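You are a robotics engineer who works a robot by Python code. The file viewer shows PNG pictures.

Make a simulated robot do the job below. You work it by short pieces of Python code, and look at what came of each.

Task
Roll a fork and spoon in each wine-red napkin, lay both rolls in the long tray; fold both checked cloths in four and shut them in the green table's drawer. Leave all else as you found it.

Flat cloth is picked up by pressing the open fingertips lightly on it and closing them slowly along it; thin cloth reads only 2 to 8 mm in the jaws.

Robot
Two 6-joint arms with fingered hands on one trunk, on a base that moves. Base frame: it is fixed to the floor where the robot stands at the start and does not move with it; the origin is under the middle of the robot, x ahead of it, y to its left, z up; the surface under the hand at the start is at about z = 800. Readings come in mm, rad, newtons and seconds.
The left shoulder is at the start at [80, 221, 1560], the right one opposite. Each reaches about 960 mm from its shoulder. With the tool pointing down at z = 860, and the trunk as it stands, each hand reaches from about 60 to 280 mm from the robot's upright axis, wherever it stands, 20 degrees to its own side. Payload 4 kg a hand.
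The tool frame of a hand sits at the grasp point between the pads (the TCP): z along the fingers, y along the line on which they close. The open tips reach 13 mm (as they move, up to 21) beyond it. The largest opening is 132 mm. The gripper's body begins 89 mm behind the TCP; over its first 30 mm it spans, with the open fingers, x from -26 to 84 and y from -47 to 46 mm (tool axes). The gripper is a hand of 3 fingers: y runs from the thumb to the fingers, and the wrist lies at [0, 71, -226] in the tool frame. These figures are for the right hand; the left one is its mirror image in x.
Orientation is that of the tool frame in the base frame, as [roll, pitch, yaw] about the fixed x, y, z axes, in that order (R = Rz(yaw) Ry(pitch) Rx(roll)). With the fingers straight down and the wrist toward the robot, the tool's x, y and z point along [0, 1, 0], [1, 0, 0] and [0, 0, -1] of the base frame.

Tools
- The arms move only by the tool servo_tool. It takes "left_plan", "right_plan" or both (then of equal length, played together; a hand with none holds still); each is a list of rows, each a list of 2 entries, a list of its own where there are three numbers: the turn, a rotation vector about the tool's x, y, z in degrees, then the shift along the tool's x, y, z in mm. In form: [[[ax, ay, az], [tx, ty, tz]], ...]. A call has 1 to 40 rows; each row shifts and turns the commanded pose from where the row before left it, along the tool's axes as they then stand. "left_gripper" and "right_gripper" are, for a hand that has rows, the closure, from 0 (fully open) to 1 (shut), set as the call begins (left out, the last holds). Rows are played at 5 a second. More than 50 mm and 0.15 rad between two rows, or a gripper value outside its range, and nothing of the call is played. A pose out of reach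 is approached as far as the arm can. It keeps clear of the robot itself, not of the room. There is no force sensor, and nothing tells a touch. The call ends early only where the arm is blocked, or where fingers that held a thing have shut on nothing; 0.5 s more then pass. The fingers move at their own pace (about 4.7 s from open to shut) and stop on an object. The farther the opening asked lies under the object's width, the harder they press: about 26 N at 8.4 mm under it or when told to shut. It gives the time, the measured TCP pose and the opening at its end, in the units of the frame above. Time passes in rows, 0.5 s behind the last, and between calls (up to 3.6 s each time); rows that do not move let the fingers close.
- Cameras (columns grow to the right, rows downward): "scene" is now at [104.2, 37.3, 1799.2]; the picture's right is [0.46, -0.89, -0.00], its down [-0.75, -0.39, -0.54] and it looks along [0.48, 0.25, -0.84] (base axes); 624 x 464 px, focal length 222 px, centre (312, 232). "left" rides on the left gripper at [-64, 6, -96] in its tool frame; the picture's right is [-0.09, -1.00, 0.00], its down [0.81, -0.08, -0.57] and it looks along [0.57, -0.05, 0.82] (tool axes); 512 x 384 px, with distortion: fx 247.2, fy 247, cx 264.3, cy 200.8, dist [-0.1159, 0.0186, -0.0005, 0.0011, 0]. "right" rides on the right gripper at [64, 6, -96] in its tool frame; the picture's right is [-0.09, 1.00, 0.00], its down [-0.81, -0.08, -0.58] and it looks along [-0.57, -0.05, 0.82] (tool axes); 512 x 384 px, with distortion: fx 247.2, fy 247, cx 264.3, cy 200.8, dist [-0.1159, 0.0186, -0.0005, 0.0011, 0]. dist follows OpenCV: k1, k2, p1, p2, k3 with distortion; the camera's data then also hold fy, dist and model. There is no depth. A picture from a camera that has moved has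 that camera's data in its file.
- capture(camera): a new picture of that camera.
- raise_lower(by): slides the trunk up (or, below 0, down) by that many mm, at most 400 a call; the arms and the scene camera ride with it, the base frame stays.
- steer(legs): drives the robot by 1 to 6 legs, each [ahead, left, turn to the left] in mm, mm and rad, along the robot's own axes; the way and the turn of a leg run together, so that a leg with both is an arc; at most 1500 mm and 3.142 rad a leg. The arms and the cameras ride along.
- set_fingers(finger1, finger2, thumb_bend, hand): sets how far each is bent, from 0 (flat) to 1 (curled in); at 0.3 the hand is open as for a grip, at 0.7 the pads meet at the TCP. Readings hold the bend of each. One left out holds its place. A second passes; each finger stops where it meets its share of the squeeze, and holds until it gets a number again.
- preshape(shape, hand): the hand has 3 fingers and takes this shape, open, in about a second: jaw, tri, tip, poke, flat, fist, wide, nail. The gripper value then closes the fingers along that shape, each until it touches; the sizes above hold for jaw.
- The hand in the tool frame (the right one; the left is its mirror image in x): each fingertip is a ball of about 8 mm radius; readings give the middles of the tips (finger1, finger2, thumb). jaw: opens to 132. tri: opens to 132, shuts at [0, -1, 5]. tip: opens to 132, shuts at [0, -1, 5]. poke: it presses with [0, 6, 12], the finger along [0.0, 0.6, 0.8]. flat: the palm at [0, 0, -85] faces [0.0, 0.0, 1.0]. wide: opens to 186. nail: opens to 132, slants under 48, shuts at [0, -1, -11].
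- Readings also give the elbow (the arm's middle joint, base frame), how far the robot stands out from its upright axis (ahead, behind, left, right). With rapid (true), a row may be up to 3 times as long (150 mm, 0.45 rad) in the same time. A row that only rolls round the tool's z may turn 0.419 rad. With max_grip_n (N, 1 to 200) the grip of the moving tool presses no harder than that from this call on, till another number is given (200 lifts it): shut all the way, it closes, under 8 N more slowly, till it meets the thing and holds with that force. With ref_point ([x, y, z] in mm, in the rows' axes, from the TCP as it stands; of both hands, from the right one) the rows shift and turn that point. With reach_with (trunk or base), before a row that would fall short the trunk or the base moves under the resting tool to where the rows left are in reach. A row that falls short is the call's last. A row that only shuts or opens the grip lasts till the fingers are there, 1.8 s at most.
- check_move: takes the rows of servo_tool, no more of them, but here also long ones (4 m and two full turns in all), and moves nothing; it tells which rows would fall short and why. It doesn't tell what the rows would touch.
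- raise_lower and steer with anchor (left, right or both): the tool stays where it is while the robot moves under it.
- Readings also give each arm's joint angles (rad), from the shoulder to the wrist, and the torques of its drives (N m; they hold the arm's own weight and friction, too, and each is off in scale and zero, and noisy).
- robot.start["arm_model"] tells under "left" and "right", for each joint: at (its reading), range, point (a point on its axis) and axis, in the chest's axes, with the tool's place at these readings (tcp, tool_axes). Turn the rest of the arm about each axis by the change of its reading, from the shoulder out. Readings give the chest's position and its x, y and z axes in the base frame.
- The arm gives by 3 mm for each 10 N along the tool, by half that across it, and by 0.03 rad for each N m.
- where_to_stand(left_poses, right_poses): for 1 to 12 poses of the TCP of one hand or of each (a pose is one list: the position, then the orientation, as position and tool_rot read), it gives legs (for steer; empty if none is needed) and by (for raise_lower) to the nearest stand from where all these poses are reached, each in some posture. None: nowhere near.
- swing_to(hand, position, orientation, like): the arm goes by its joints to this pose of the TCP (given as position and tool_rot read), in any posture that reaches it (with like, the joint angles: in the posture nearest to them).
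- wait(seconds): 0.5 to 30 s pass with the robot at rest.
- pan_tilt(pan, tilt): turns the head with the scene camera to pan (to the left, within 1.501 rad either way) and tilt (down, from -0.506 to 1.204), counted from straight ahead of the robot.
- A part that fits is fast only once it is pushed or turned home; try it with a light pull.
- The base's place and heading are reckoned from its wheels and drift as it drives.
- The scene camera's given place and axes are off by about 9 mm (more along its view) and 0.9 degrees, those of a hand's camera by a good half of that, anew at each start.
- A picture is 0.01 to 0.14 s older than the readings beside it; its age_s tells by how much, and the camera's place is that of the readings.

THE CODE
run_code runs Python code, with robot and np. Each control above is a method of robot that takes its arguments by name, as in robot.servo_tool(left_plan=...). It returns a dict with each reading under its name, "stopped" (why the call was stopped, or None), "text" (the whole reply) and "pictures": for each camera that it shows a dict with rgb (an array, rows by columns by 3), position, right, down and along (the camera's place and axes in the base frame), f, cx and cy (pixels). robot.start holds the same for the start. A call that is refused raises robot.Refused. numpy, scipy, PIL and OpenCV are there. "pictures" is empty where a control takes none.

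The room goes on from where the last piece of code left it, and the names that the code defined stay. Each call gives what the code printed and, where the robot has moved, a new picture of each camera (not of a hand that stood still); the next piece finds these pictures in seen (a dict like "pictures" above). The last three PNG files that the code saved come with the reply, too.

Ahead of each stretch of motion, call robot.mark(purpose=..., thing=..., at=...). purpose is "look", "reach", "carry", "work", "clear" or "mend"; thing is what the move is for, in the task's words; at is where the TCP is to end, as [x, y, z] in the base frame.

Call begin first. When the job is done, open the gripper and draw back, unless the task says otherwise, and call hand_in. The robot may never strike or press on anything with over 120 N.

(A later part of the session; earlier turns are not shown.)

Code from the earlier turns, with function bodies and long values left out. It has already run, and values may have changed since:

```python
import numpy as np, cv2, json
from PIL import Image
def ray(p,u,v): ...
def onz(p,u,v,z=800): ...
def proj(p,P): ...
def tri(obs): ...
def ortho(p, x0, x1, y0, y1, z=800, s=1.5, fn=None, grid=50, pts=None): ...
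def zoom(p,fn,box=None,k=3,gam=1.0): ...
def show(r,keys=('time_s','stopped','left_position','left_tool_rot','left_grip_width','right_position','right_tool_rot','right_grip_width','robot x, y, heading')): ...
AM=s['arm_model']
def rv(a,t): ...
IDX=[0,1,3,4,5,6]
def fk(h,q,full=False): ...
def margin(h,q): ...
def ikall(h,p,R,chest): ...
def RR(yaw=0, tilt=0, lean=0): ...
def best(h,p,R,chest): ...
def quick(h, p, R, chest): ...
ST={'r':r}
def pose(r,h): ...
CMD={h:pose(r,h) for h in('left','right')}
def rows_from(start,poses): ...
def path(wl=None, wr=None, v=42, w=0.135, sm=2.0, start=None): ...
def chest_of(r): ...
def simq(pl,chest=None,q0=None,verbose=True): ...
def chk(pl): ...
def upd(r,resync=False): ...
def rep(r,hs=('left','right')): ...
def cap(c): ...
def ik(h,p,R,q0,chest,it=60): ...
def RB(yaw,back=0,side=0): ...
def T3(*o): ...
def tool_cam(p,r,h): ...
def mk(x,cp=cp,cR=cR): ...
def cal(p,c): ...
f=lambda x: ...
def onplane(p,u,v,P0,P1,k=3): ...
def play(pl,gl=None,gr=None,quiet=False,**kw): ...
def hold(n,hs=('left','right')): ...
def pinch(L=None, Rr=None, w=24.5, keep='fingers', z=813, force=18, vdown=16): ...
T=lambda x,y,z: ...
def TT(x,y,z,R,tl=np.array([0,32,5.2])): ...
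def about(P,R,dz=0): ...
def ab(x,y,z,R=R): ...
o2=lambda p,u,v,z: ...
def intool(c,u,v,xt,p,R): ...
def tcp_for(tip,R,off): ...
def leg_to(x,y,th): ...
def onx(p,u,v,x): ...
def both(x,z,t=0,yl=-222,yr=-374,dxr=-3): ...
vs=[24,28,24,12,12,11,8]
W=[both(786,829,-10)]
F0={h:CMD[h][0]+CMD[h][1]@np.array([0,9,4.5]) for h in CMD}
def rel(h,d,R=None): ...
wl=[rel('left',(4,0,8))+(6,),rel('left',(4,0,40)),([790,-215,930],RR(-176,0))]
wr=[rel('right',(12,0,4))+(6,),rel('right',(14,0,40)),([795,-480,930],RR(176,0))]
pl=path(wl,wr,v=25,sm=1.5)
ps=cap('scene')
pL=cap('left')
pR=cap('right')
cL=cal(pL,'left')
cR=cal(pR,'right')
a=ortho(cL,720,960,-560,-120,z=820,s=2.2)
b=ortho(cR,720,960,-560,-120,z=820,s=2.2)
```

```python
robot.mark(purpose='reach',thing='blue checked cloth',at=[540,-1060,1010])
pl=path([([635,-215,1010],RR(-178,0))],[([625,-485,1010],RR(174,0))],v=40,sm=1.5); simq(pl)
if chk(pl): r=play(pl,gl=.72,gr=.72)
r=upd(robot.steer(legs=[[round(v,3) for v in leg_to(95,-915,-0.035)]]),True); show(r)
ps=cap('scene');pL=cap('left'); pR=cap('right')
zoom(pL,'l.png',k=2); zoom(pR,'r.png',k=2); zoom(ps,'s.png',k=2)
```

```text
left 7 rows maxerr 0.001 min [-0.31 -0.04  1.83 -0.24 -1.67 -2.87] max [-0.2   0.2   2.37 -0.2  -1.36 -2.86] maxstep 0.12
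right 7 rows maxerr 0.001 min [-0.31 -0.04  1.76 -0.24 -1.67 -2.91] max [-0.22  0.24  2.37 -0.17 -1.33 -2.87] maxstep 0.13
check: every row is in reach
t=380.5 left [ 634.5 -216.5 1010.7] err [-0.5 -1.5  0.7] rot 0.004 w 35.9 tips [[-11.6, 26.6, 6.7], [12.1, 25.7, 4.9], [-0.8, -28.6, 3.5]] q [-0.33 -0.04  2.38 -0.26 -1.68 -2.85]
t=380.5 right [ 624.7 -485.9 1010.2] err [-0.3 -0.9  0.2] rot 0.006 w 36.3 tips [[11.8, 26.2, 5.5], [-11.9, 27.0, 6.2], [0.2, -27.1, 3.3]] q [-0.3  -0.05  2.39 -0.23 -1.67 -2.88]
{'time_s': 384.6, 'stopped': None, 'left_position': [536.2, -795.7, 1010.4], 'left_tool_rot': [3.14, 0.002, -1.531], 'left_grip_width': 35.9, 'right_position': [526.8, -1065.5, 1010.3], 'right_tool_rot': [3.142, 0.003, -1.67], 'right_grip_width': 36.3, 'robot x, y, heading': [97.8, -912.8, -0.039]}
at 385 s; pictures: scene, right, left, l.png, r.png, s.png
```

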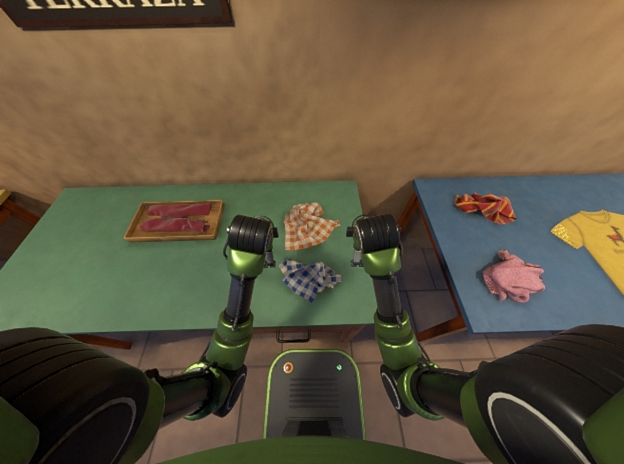

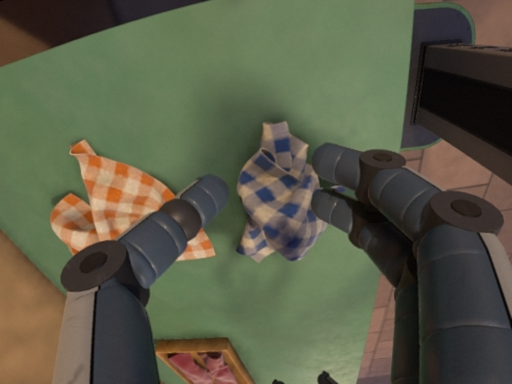

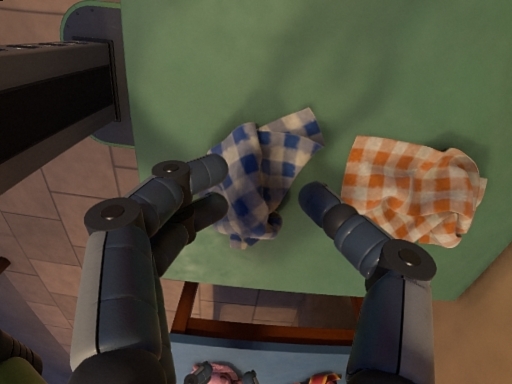

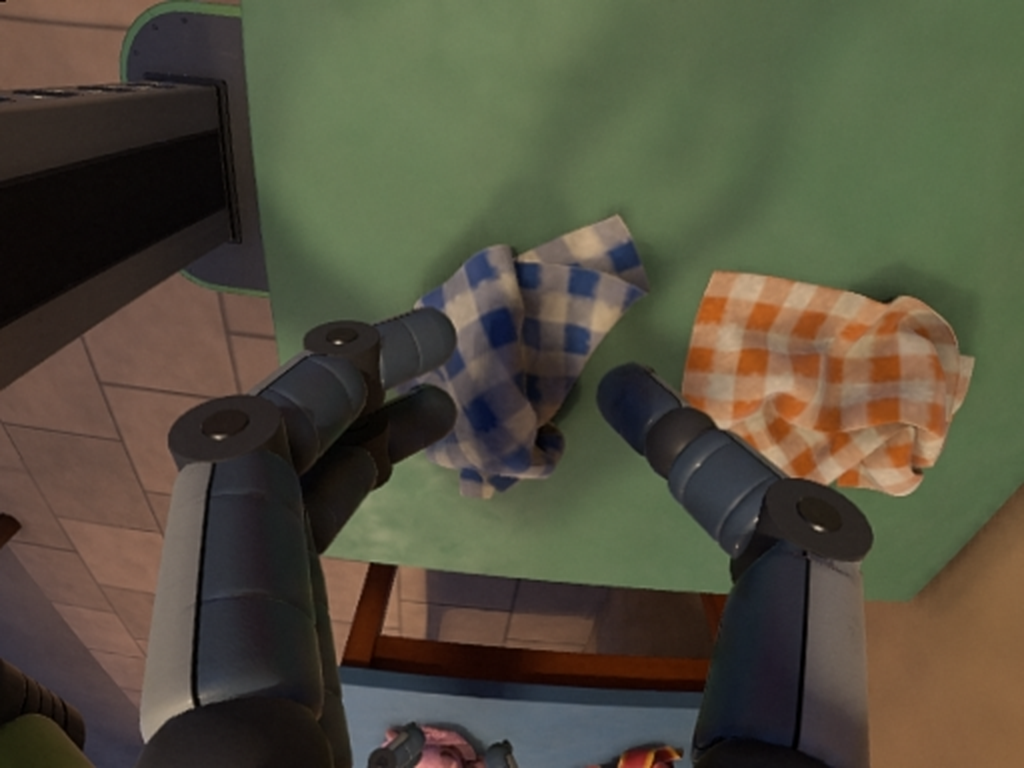

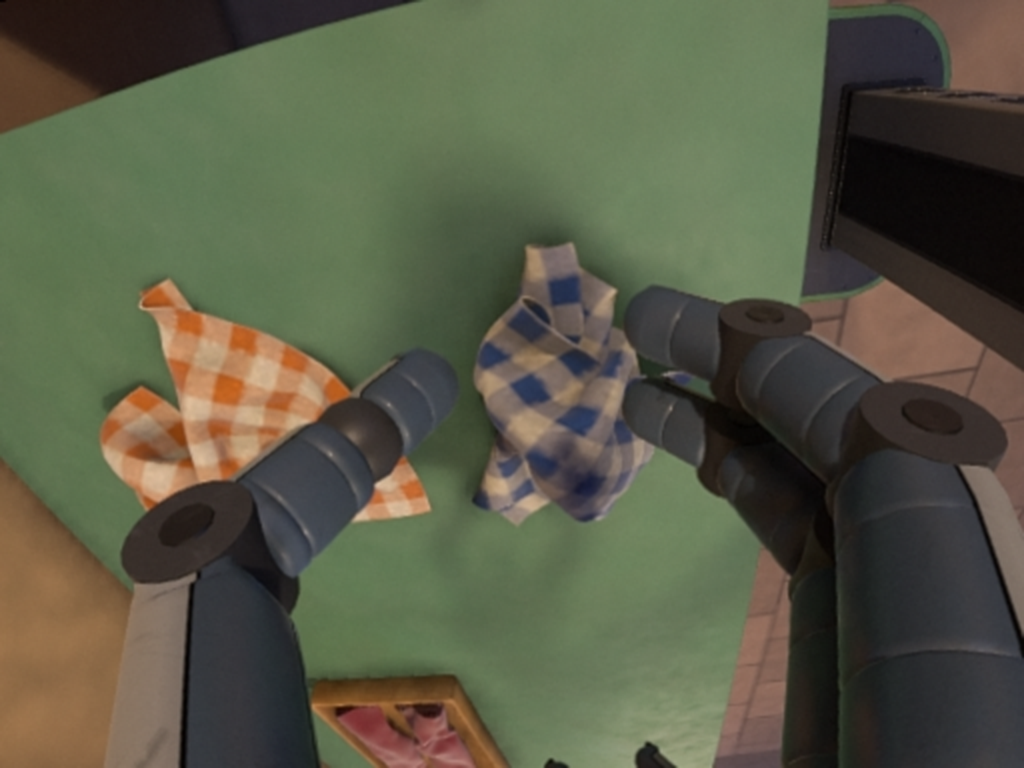

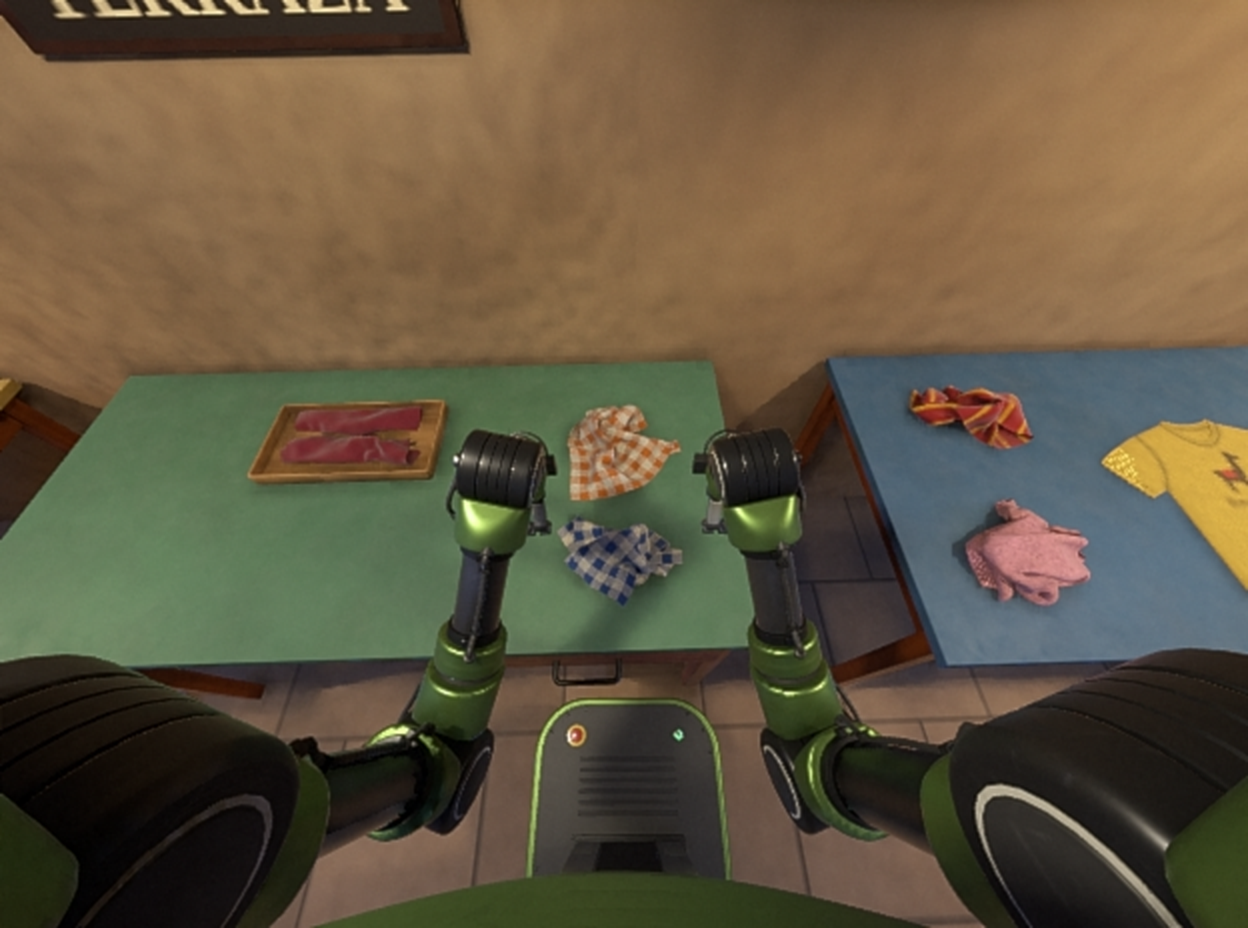

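```python
def capn(c,n=4):
    P=[cap(c) for _ in range(n)]; p=dict(P[-1]); p['rgb']=np.mean([q['rgb'] for q in P],0).round().astype(np.uint8); return p
def look(n=3):
    global ps,pL,pR,cL,cR
    ps=capn('scene',n);pL=capn('left',n);pR=capn('right',n);cL=cal(pL,'left');cR=cal(pR,'right')
def bright(a,g=.7): return (255*(a/255.)**g).astype(np.uint8)
look(4); print(ST['r']['time_s'])
a=ortho(cL,400,680,-1100,-760,z=812,s=3); b=ortho(cR,400,680,-1100,-760,z=812,s=3)
Image.fromarray(bright(np.vstack([a,b]))).save('o.png')
zoom(ps,'s.png',box=(265,190,365,310),k=9,gam=.8)
a=ortho(cL,640,960,-1120,-780,z=812,s=2.5); b=ortho(cR,640,960,-1120,-780,z=812,s=2.5)
Image.fromarray(np.vstack([a,b])).save('o2.png')
```

```text
384.6
at 385 s; pictures: o.png, s.png, o2.png
```

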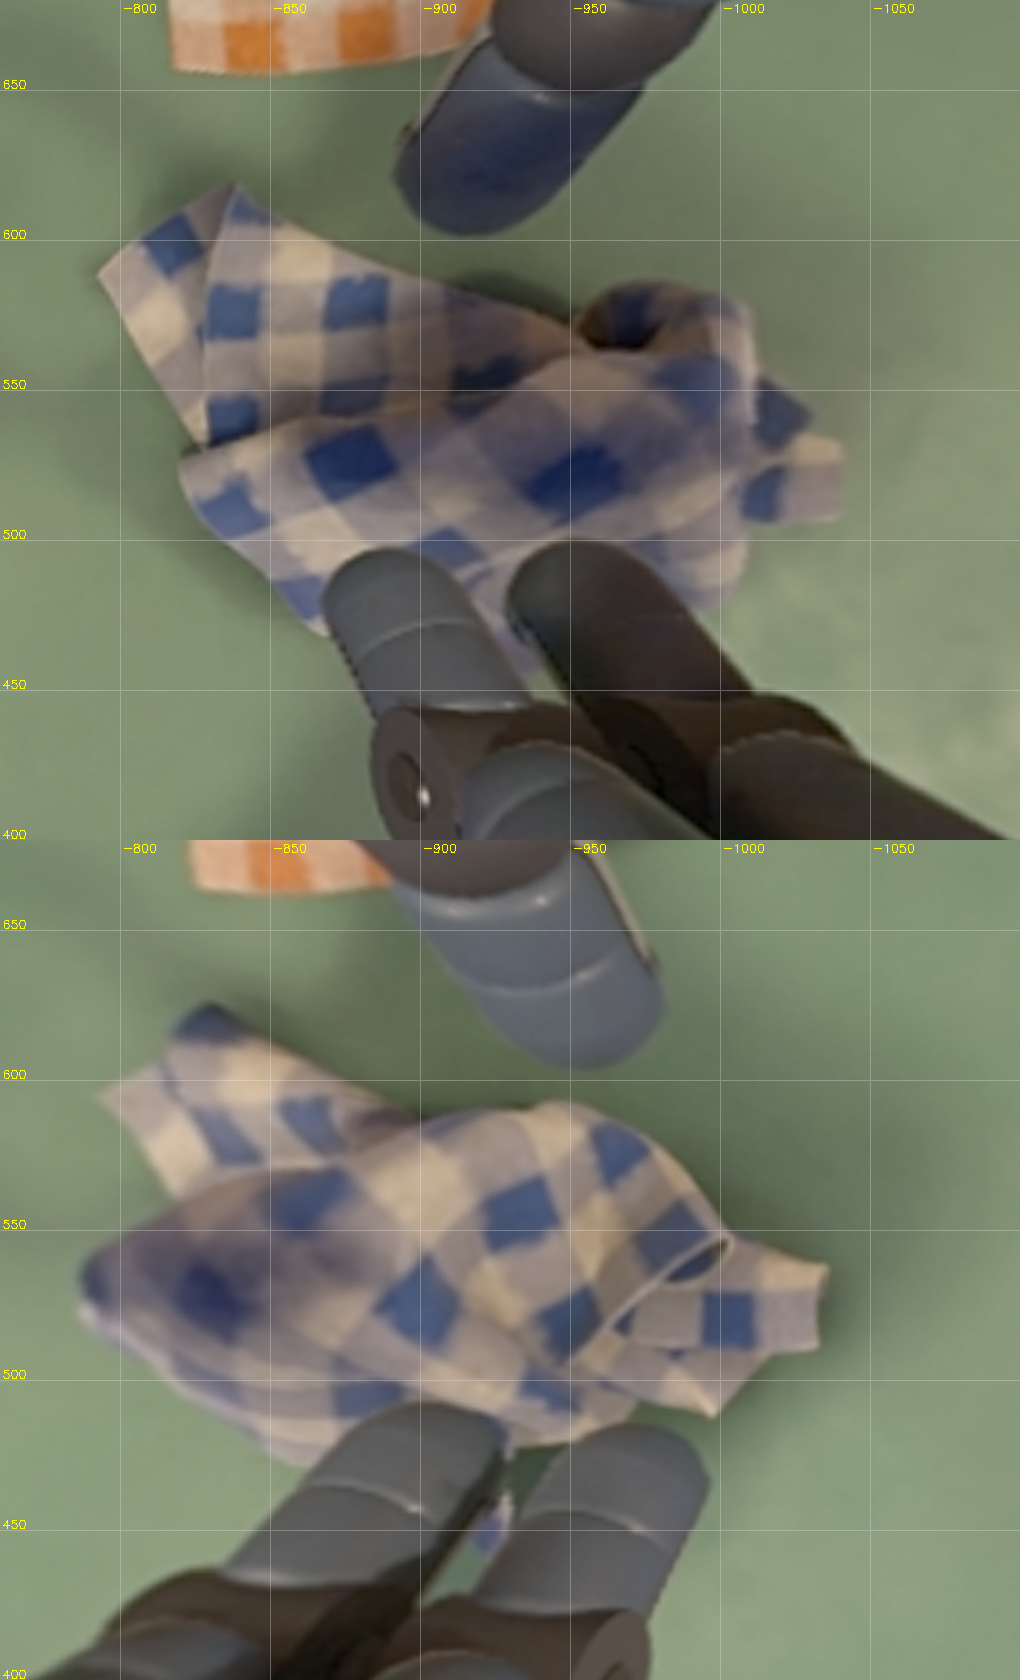

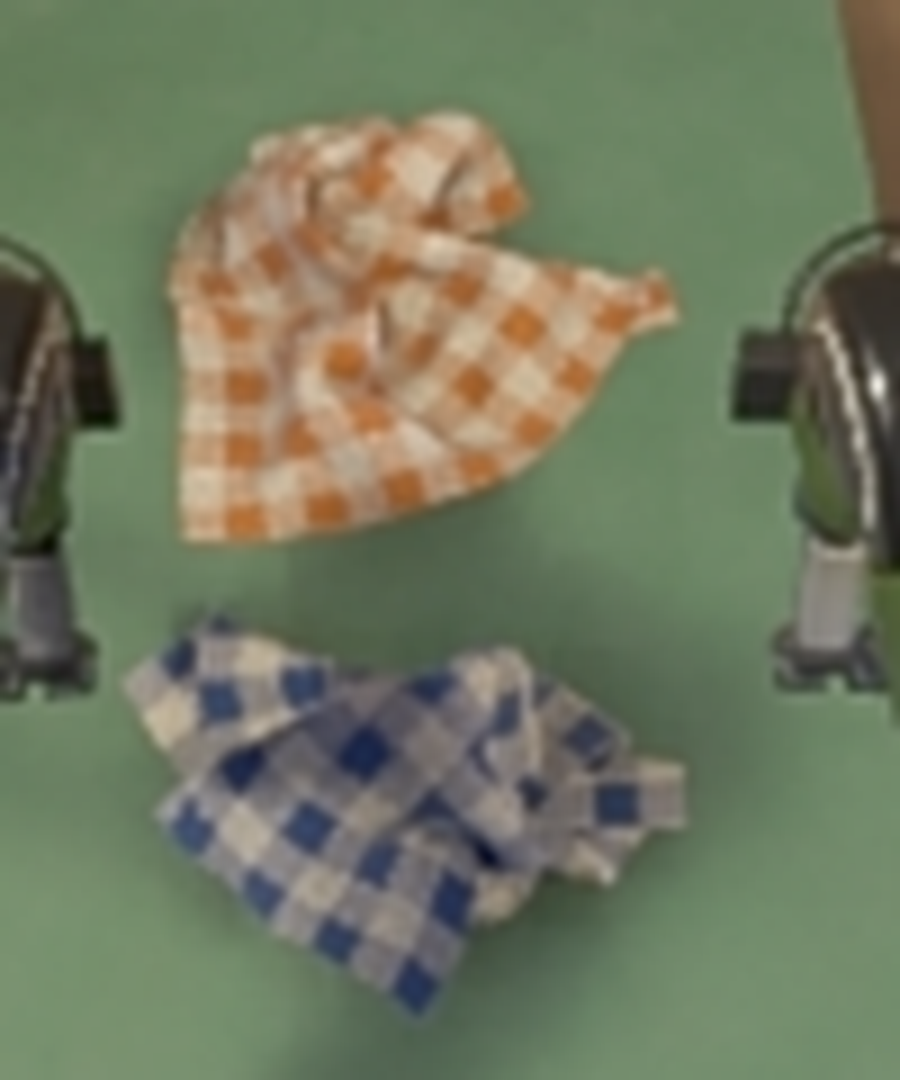

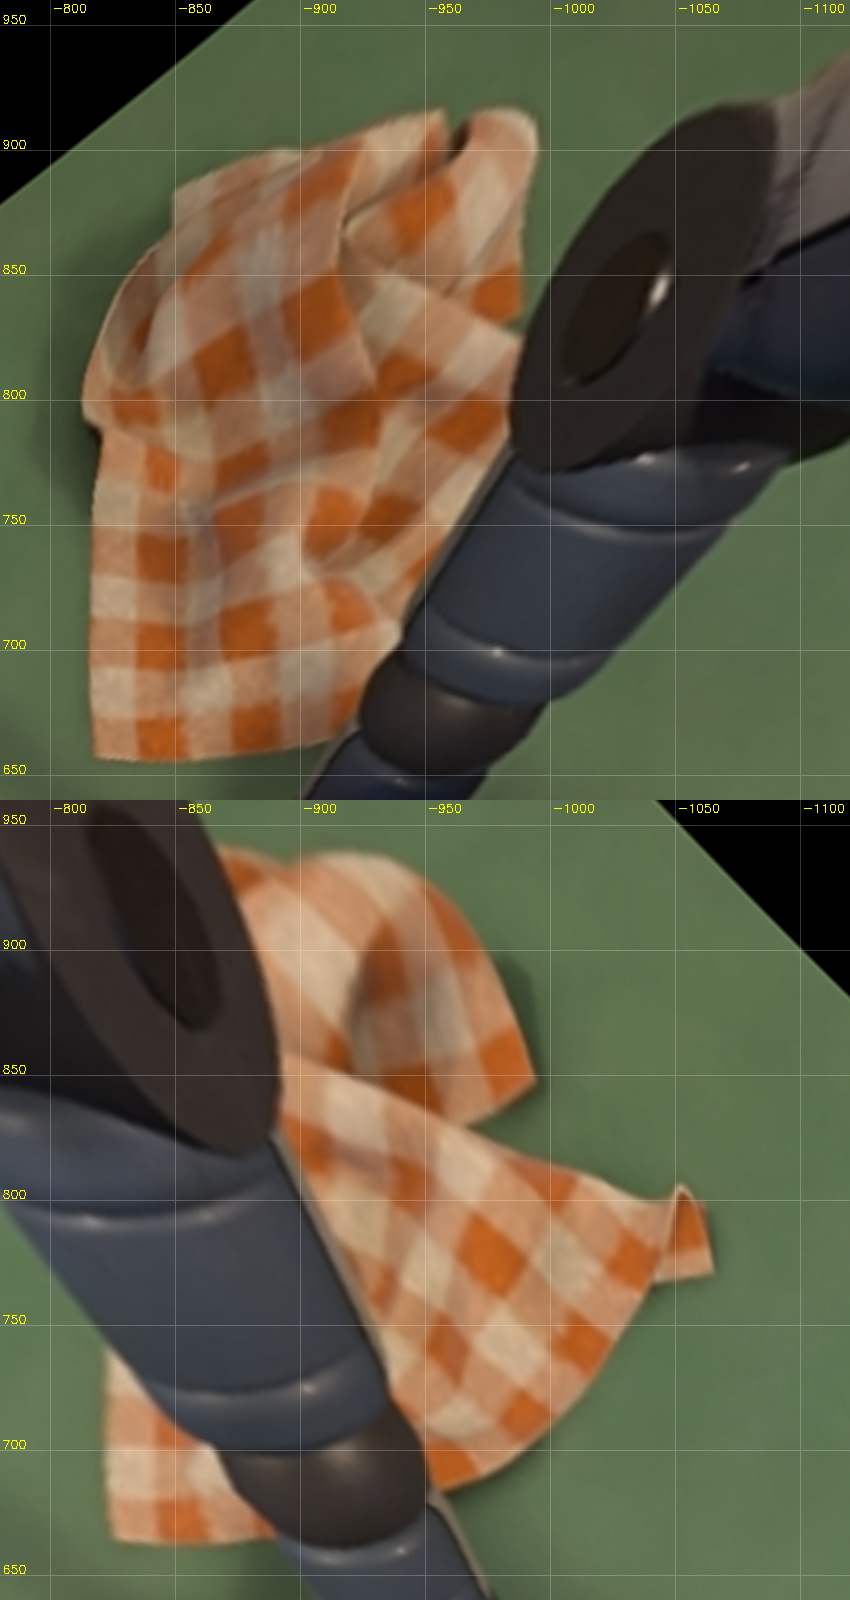

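```python
print(chest_of(ST['r'])); print(IDX)
print(ST['r']['text'])
for h in('left','right'):
    m=robot.start['arm_model'][h]; print(h,[(j['range']) for j in m['joints']] if 'joints' in m else m.keys())
```

```text
(102.5, -911.1, 1402.3, -0.039)
[0, 1, 3, 4, 5, 6]
time_s: 384.6
left_position: [536.2, -795.7, 1010.4]
left_tool_rot: [3.14, 0.002, -1.531]
left_grip_width: 35.9
left_shape: jaw
left_bend: [0.59, 0.59, 0.59]
left_fingertips: [[-11.6, 26.6, 6.7], [12.1, 25.7, 4.9], [-0.8, -28.6, 3.5]]
left_joint angles: [-0.326, -0.04, 0.0, 2.381, -0.258, -1.681, -2.854]
left_joint torques: [0.45, 9.01, 0.6, 6.12, -0.02, 0.56, -0.05]
left_elbow: [210.0, -702.0, 1026.0]
right_position: [526.8, -1065.5, 1010.3]
right_tool_rot: [3.142, 0.003, -1.67]
right_grip_width: 36.3
right_shape: jaw
right_bend: [0.59, 0.59, 0.59]
right_fingertips: [[11.8, 26.2, 5.5], [-11.9, 27.0, 6.2], [0.2, -27.1, 3.3]]
right_joint angles: [-0.3, -0.047, 0.0, 2.386, -0.227, -1.669, -2.88]
right_joint torques: [-0.95, 8.47, -0.39, 6.66, -0.14, 0.45, -0.01]
right_elbow: [191.0, -1130.0, 1026.0]
trunk travel left (down, up): [-655.0, 185.0]
robot x, y, heading: [97.8, -912.8, -0.039]
stands out: [500.0, 290.0, 310.0, 310.0]
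chest position: [102.5, -911.1, 1402.3]
chest axes: [[0.9992, -0.0392, -0.0016], [0.0392, 0.9992, -0.0003], [0.0016, 0.0002, 1.0]]
head pan, tilt: [0.0, 1.0]
left dict_keys(['at', 'range', 'point', 'axis', 'slides', 'tcp', 'tool_axes'])
right dict_keys(['at', 'range', 'point', 'axis', 'slides', 'tcp', 'tool_axes'])
at 385 s; pictures: none, as the robot has not moved
```

```python
for h in('left','right'): print(h,np.array(AM[h]['range']).round(2).tolist())
def feas(h,p,R,chest,q0=None):
    q0=np.array(ST['r'][h+'_joint angles']) if q0 is None else q0
    q,e=ik(h,p,R,q0,chest,it=150); return q[IDX].round(2),round(e,3)
for cz in (1402,1480,1560):
    ch=(85,-780,cz,-0.039); print('chest',cz)
    for nm,h,p,R in(('M','left',(580,-815,815),RR(-110)),('D','right',(465,-920,815),RR(175)),
        ('hangL','left',(690,-640,1130),RR(-170)),('hangR','right',(430,-640,1130),RR(137)),
        ('hangL135','left',(690,-640,1130),RR(-135)),
        ('midL','left',(690,-780,965),RR(-170)),('midR','right',(430,-780,965),RR(137)),
        ('endL','left',(690,-640,818),RR(-170)),('endR','right',(430,-640,818),RR(137))):
        print('  ',nm,*feas(h,p,R,ch))
```

```text
left [[-1.87, 1.87], [-1.15, 2.16], [0.0, 0.0], [0.03, 2.57], [-2.86, 2.86], [-2.01, 2.01], [-3.0, 3.0]]
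right [[-1.87, 1.87], [-1.15, 2.16], [0.0, 0.0], [0.03, 2.57], [-2.86, 2.86], [-2.01, 2.01], [-3.0, 3.0]]
chest 1402
   M [-0.65  0.33  1.3  -0.67 -1.83 -1.34] 0.001
   D [-0.4  -0.33  2.02 -0.32 -1.07 -2.63] 0.0
   hangL [-0.15  0.54  1.96 -0.24 -1.84 -2.92] 0.001
   hangR [-1.13  0.57  1.92 -1.09 -2.01 -2.17] 0.441
   hangL135 [-0.22  0.6   1.86 -0.65 -1.97 -2.5 ] 0.0
   midL [-0.43  0.4   1.62 -0.4  -1.45 -2.57] 0.0
   midR [-0.92  0.03  2.13 -0.81 -2.01 -1.95] 0.057
   endL [-0.16  0.21  1.47 -0.27 -1.03 -2.71] 0.0
   endR [-1.11  0.24  1.42 -0.69 -1.81 -1.44] 0.0
chest 1480
   M [-0.65  0.38  0.99 -0.65 -1.63 -1.18] 0.0
   D [-0.4  -0.31  1.78 -0.37 -0.86 -2.54] 0.0
   hangL [-0.15  0.4   1.91 -0.23 -1.65 -2.87] 0.0
   hangR [-1.12  0.43  1.87 -0.93 -2.01 -1.95] 0.308
   hangL135 [-0.22  0.46  1.81 -0.61 -1.83 -2.39] 0.0
   midL [-0.43  0.35  1.47 -0.42 -1.26 -2.48] 0.0
   midR [-0.92 -0.04  1.98 -0.74 -1.88 -1.77] 0.0
   endL [-0.16  0.24  1.2  -0.33 -0.8  -2.62] 0.001
   endR [-1.11  0.27  1.15 -0.67 -1.62 -1.29] 0.0
chest 1560
   M [-0.65  0.66  0.21 -0.69 -1.24 -0.87] 0.003
   D [-0.4  -0.24  1.48 -0.47 -0.65 -2.4 ] 0.001
   hangL [-0.15  0.3   1.81 -0.23 -1.45 -2.82] 0.0
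   hangR [-1.11  0.33  1.77 -0.81 -2.01 -1.76] 0.139
   hangL135 [-0.22  0.36  1.7  -0.59 -1.66 -2.27] 0.0
   midL [-0.43  0.35  1.24 -0.46 -1.05 -2.38] 0.0
   midR [-0.92 -0.07  1.77 -0.7  -1.71 -1.61] 0.0
   endL [-0.16  0.35  0.78 -0.48 -0.52 -2.43] 0.0
   endR [-1.11  0.4   0.7  -0.69 -1.37 -1.09] 0.0
at 385 s; pictures: none, as the robot has not moved
```

```python
robot.mark(purpose='reach',thing='blue checked cloth: two neighbouring corners',at=[470,-925,900])
r=upd(robot.steer(legs=[[round(v,3) for v in leg_to(85,-800,-0.039)]]),True)
r=upd(robot.raise_lower(by=70),True); show(r); print(chest_of(r))
pl=path([([588,-770,905],RR(-112))],[([462,-945,910],RR(182))],v=40,sm=1.5); simq(pl); chk(pl)
```

```text
{'time_s': 388.3, 'stopped': None, 'left_position': [524.6, -685.0, 1079.4], 'left_tool_rot': [3.138, 0.002, -1.534], 'left_grip_width': 35.9, 'right_position': [514.2, -954.8, 1079.7], 'right_tool_rot': [-3.142, 0.005, -1.674], 'right_grip_width': 36.3, 'robot x, y, heading': [87.6, -804.0, -0.039]}
(90.2, -799.1, 1472.2, -0.039)
left 11 rows maxerr 0.000 min [-0.54 -0.03  1.5  -0.71 -1.81 -2.81] max [-0.33  0.22  2.34 -0.28 -1.64 -1.52] maxstep 0.14
right 11 rows maxerr 0.001 min [-0.36 -0.36  2.12 -0.22 -1.65 -2.88] max [-0.3  -0.06  2.37 -0.2  -1.09 -2.83] maxstep 0.06
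check: every row is in reach
at 388 s; pictures: scene, right, left
```

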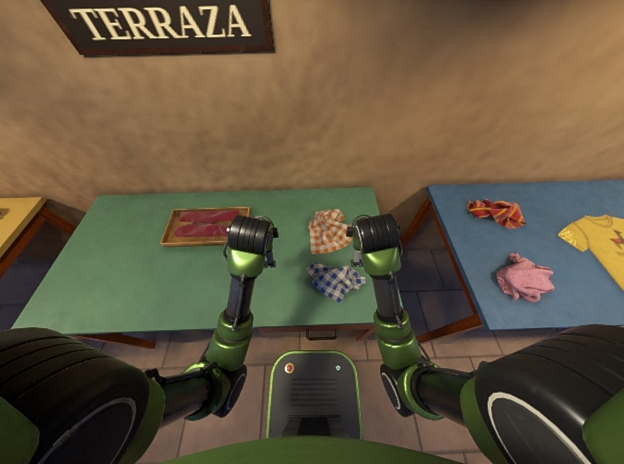

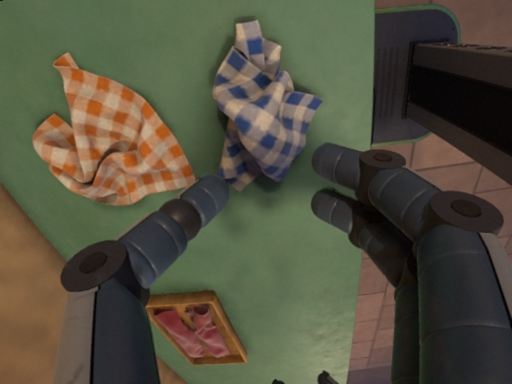

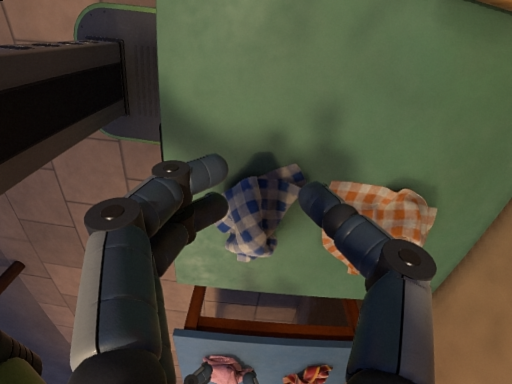

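```python
look(4); hiR,hiL,hiS=cR,cL,ps
zoom(pR,'hi.png',box=(20,10,340,220),k=4,gam=.8)
r=play(pl)
look(4)
zoom(pL,'l.png',k=2,gam=.75); zoom(pR,'r.png',k=2,gam=.75)
```

```text
t=391.0 left [ 587.4 -769.9  906.5] err [-0.6  0.1  1.5] rot 0.004 w 35.9 tips [[-11.6, 26.6, 6.7], [12.1, 25.7, 4.9], [-0.8, -28.6, 3.5]] q [-0.55  0.21  1.53 -0.71 -1.83 -1.52]
t=391.0 right [ 462.  -945.2  910.8] err [ 0.  -0.2  0.8] rot 0.004 w 36.3 tips [[11.8, 26.2, 5.5], [-11.9, 27.0, 6.2], [0.2, -27.1, 3.3]] q [-0.36 -0.36  2.13 -0.2  -1.1  -2.83]
at 391 s; pictures: scene, right, left, hi.png, l.png, r.png
```

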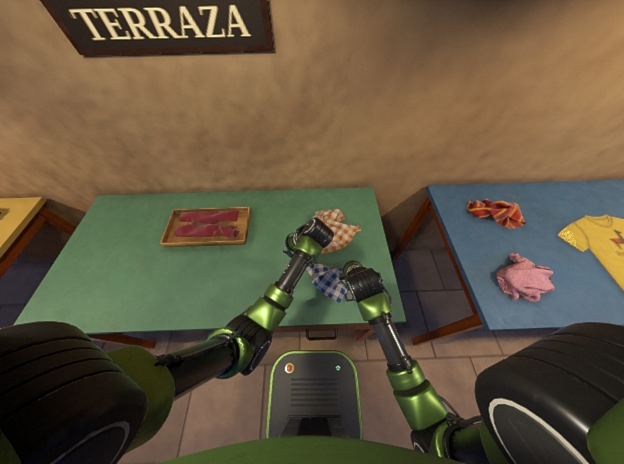

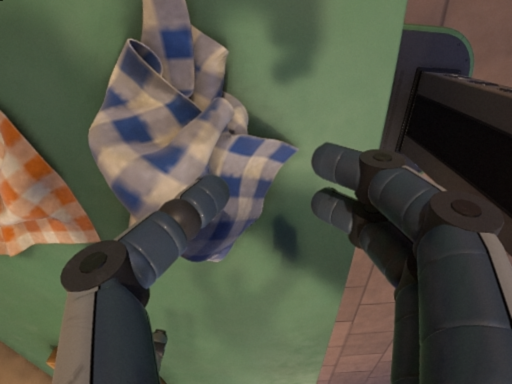

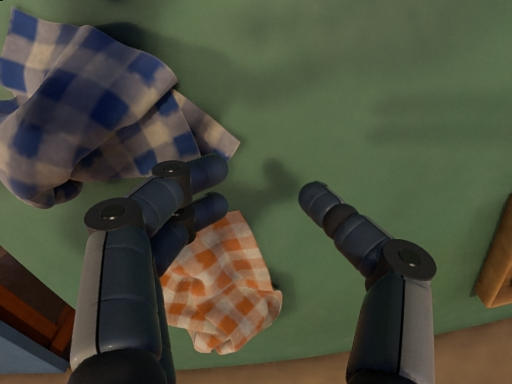

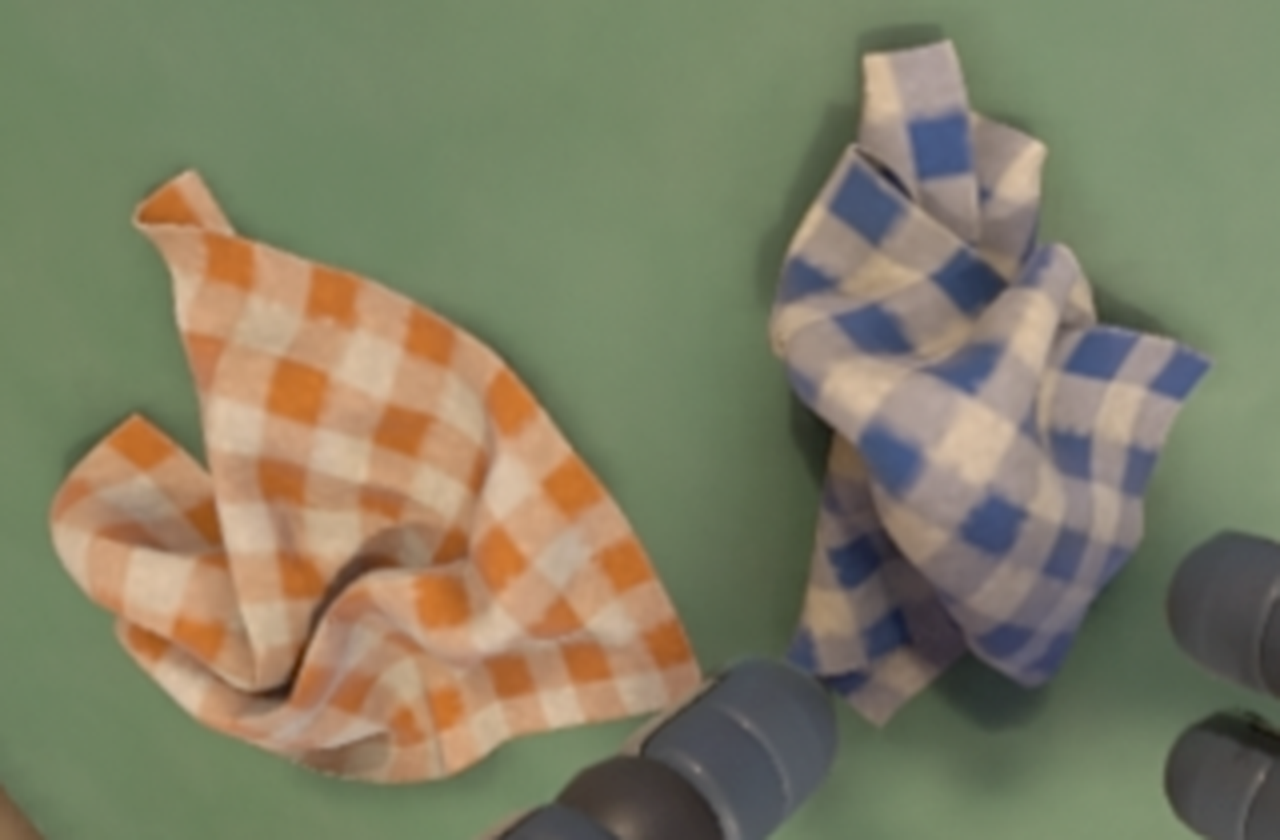

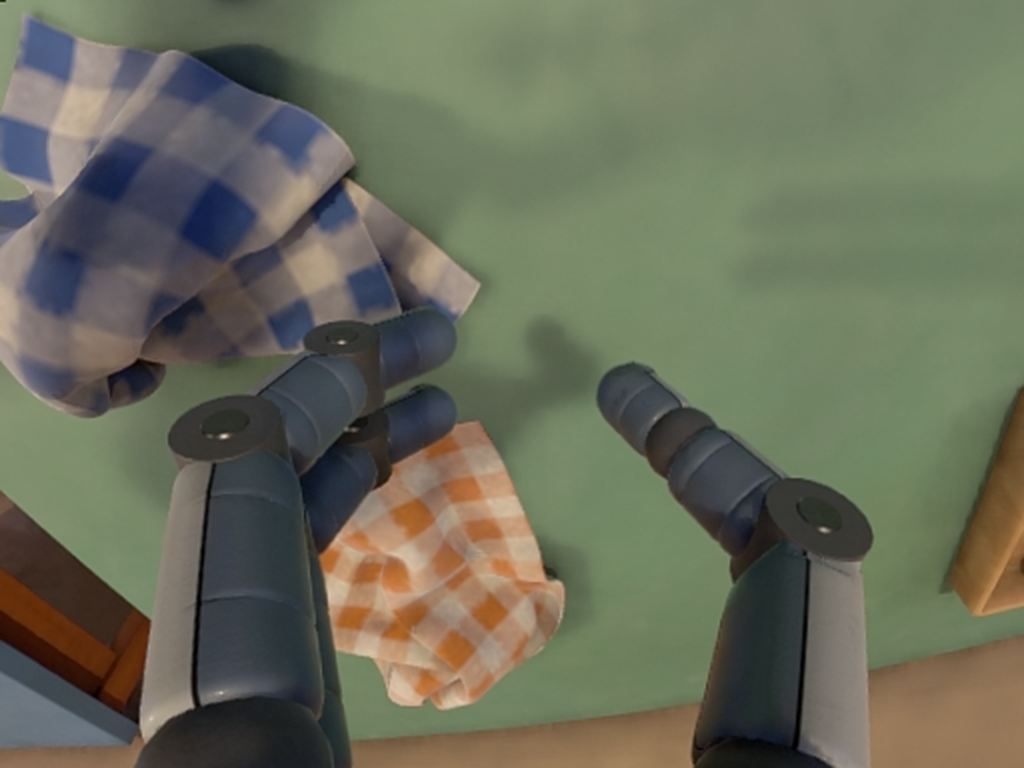

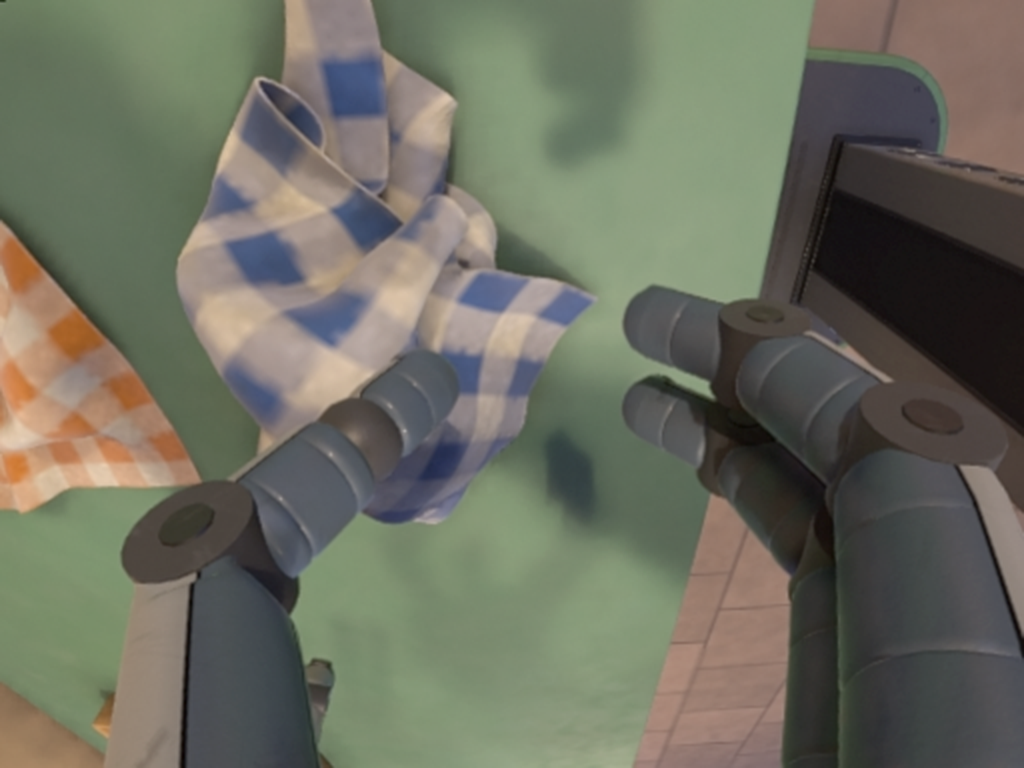

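```python
def T2(*obs):
    A=np.zeros((3,3));b=np.zeros(3);rs=[]
    for p,u,v in obs:
        o,d=ray(p,u,v);d=d/np.linalg.norm(d);M=np.eye(3)-np.outer(d,d);A+=M;b+=M@o;rs.append((o,M))
    x=np.linalg.solve(A,b); return x.round(1),[round(float(np.linalg.norm(M@(x-o))),1) for o,M in rs]
h2=lambda p,u,v:(p,(u-.5)/2,(v-.5)/2)
hb=lambda p,u,v,x0,y0,k:(p,x0+(u+.5)/k-.5,y0+(v+.5)/k-.5)
print('D',T2(h2(cL,27,15),h2(cR,596,298),hb(hiR,1212,358,20,10,4)))
print('M',T2(h2(cL,480,285),hb(hiR,880,725,20,10,4)))
print('edge hump',T2(h2(cL,175,52),h2(cR,520,433)))
print('fold end',T2(h2(cL,354,160),h2(cR,435,522),hb(hiR,1035,686,20,10,4)))
print('sq3',T2(h2(cL,20,148),h2(cR,492,293),hb(hiR,1100,352,20,10,4)))
print('sq33',T2(h2(cL,110,170),hb(hiR,1070,455,20,10,4)))
print('upper edge at M',[o2(cL,u,v,z).round() for u,v,z in((343,182,808),(400,305,808),(400,305,820))])
print('O near-left',T2(h2(cL,480,422),h2(cR,199,483),hb(hiR,700,690,20,10,4)))
a=ortho(cL,420,660,-980,-760,z=803,s=4,grid=25); b=ortho(cR,420,660,-1020,-800,z=806,s=4,grid=25)
Image.fromarray(bright(np.hstack([a,b]))).save('o.png')
```

```text
D (array([ 437.2, -918.2,  801.9]), [1.4, 0.6, 1.9])
M (array([ 592.3, -791.6,  808.4]), [2.7, 2.7])
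edge hump (array([ 473.1, -859.6,  820.3]), [0.7, 0.7])
fold end (array([ 523.7, -811.4,  831.4]), [2.4, 2.2, 0.3])
sq3 (array([ 478.5, -933.5,  827.1]), [2.9, 0.8, 2.1])
sq33 (array([ 496.1, -901.2,  829.5]), [0.2, 0.2])
upper edge at M [array([ 533., -828.,  808.]), array([ 588., -829.,  808.]), array([ 584., -824.,  820.])]
O near-left (array([ 667.4, -820.1,  803.3]), [4.3, 2.6, 2.5])
at 391 s; pictures: o.png
```

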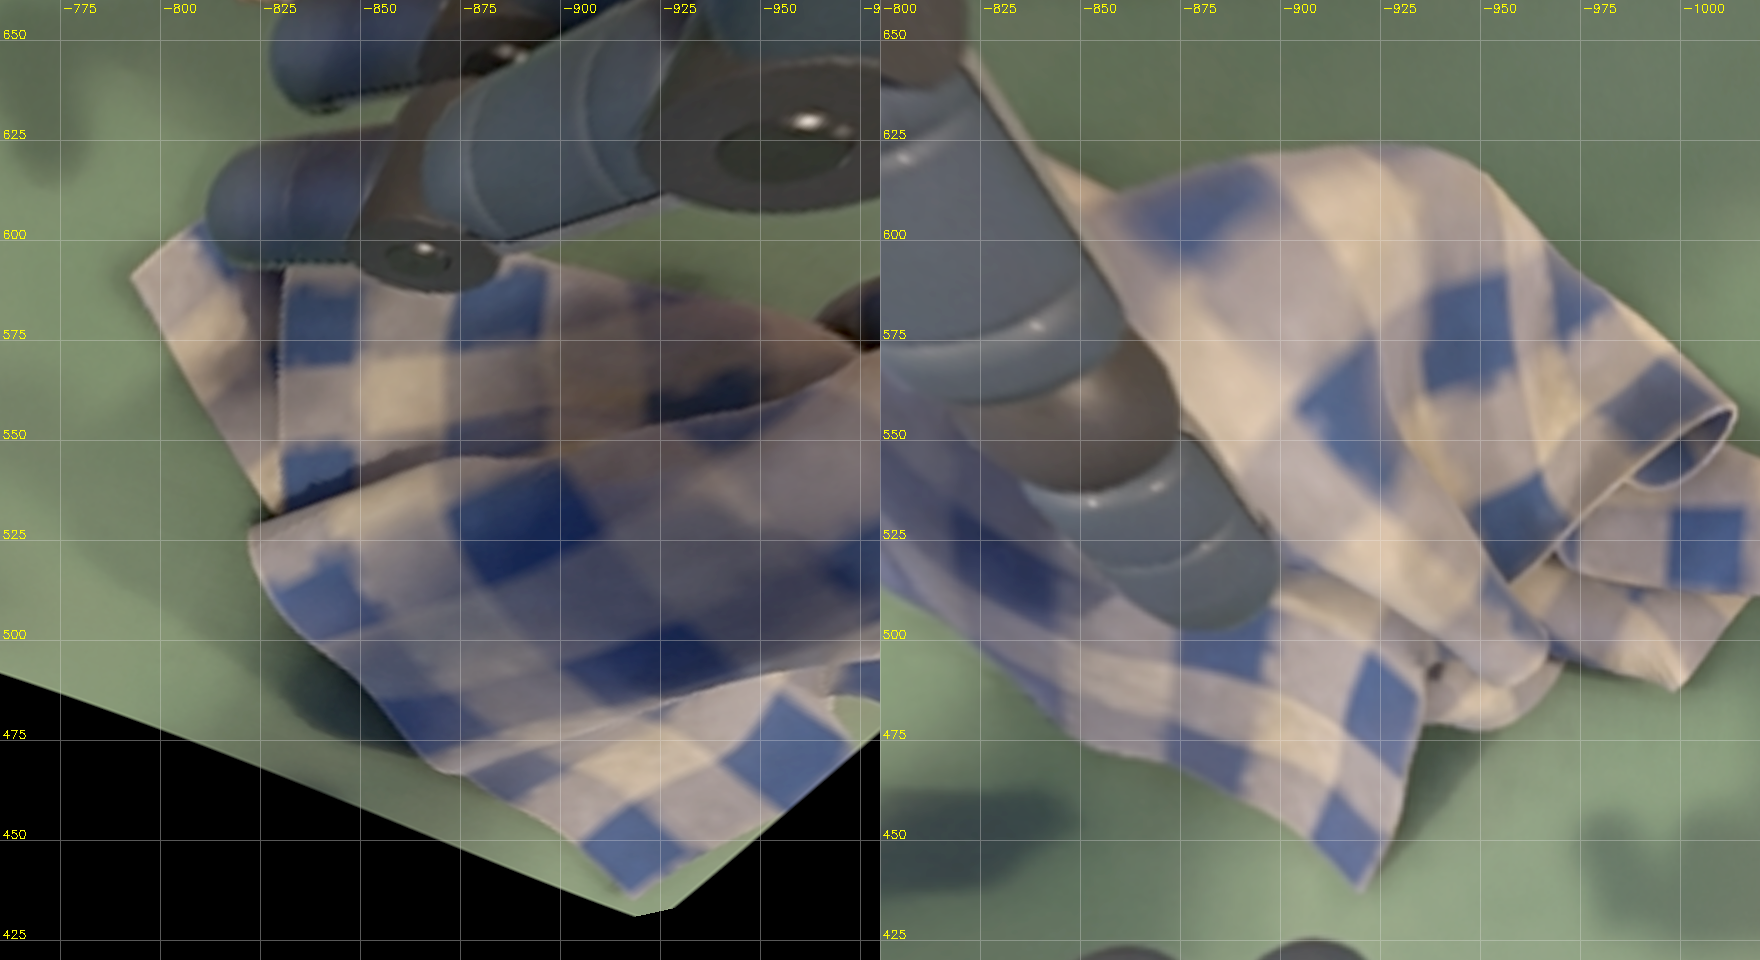

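```python
def close2(keep,w,force=18,extra=2):
    m=max(1,(w+2)/5.6);n=int(m)+extra;pl={}
    for h,k in keep.items():
        d=(w+2)/2*{'fingers':1,'thumb':-1,'none':0}[k];p,R=CMD[h]
        yv=R[:,1].copy();yv[2]=0;yv/=np.linalg.norm(yv)
        pl[h]=[(p+yv*d*min(1,(i+1)/m),R) for i in range(n)]
    return play(pl,gl=1 if 'left' in keep else None,gr=1 if 'right' in keep else None,max_grip_n=force)
def cat(*pls):
    return {h:sum([p[h] for p in pls],[]) for h in pls[0]}
def last(pl): return {h:o[-1] for h,o in pl.items()}
oT=(0,-28,3.8); oF=(0,26.6,5.6)
def LT(x,y,z,yaw,t): R=RR(yaw,t); return (tcp_for((x,y,z),R,oT),R)
def RF(x,y,z,yaw,t): R=RR(yaw,t); return (tcp_for((x,y,z),R,oF),R)
robot.mark(purpose='work',thing='blue checked cloth: draw two corners out',at=[440,-915,815])
wl=[LT(589,-802,850,-106,-22),LT(589,-802,820,-106,-24)+(14,),LT(589,-802,808.0,-106,-24)+(7,)]
wr=[RF(456,-914,856,185,22),RF(456,-914,822,185,25)+(14,),RF(456,-914,808.3,185,25)+(7,)]
p1=path(wl,wr,v=25,sm=1)
p2=path([LT(580,-775,808,-106,-20),LT(575,-760,808,-106,-12)],[RF(428,-916,808.3,185,20),RF(412,-918,808.3,185,12)],v=9,sm=1,start=last(p1))
pl=cat(p1,{h:[o] for h,o in last(p1).items()},p2); simq(pl)
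if chk(pl): r=play(pl)
look(3)
zoom(pL,'l.png',k=2,gam=.75); zoom(pR,'r.png',k=2,gam=.75)
```

```text
left 16 rows maxerr 0.001 min [-0.53  0.19  1.25 -0.65 -1.8  -1.5 ] max [-0.44  0.25  1.49 -0.27 -1.56 -1.32] maxstep 0.12
right 16 rows maxerr 0.001 min [-0.61 -0.49  1.78 -1.08 -1.01 -2.79] max [-0.38 -0.39  2.11 -0.24 -0.47 -1.9 ] maxstep 0.22
check: every row is in reach
t=394.7 left [ 567.8 -786.3  819.7] err [ 0.13 -0.73  2.16] rot 0.005 w 37.0 tips [[-11.6, 26.6, 6.7], [12.1, 25.7, 4.9], [-0.8, -28.6, 3.5]] q [-0.49  0.18  1.34 -0.48 -1.64 -1.32]
t=394.7 right [ 436.5 -916.7  820.5] err [-0.26 -0.87  1.19] rot 0.002 w 36.1 tips [[11.8, 26.2, 5.5], [-12.0, 26.6, 5.7], [0.2, -27.1, 3.3]] q [-0.58 -0.49  1.89 -0.61 -0.64 -2.33]
at 395 s; pictures: scene, right, left, l.png, r.png
```

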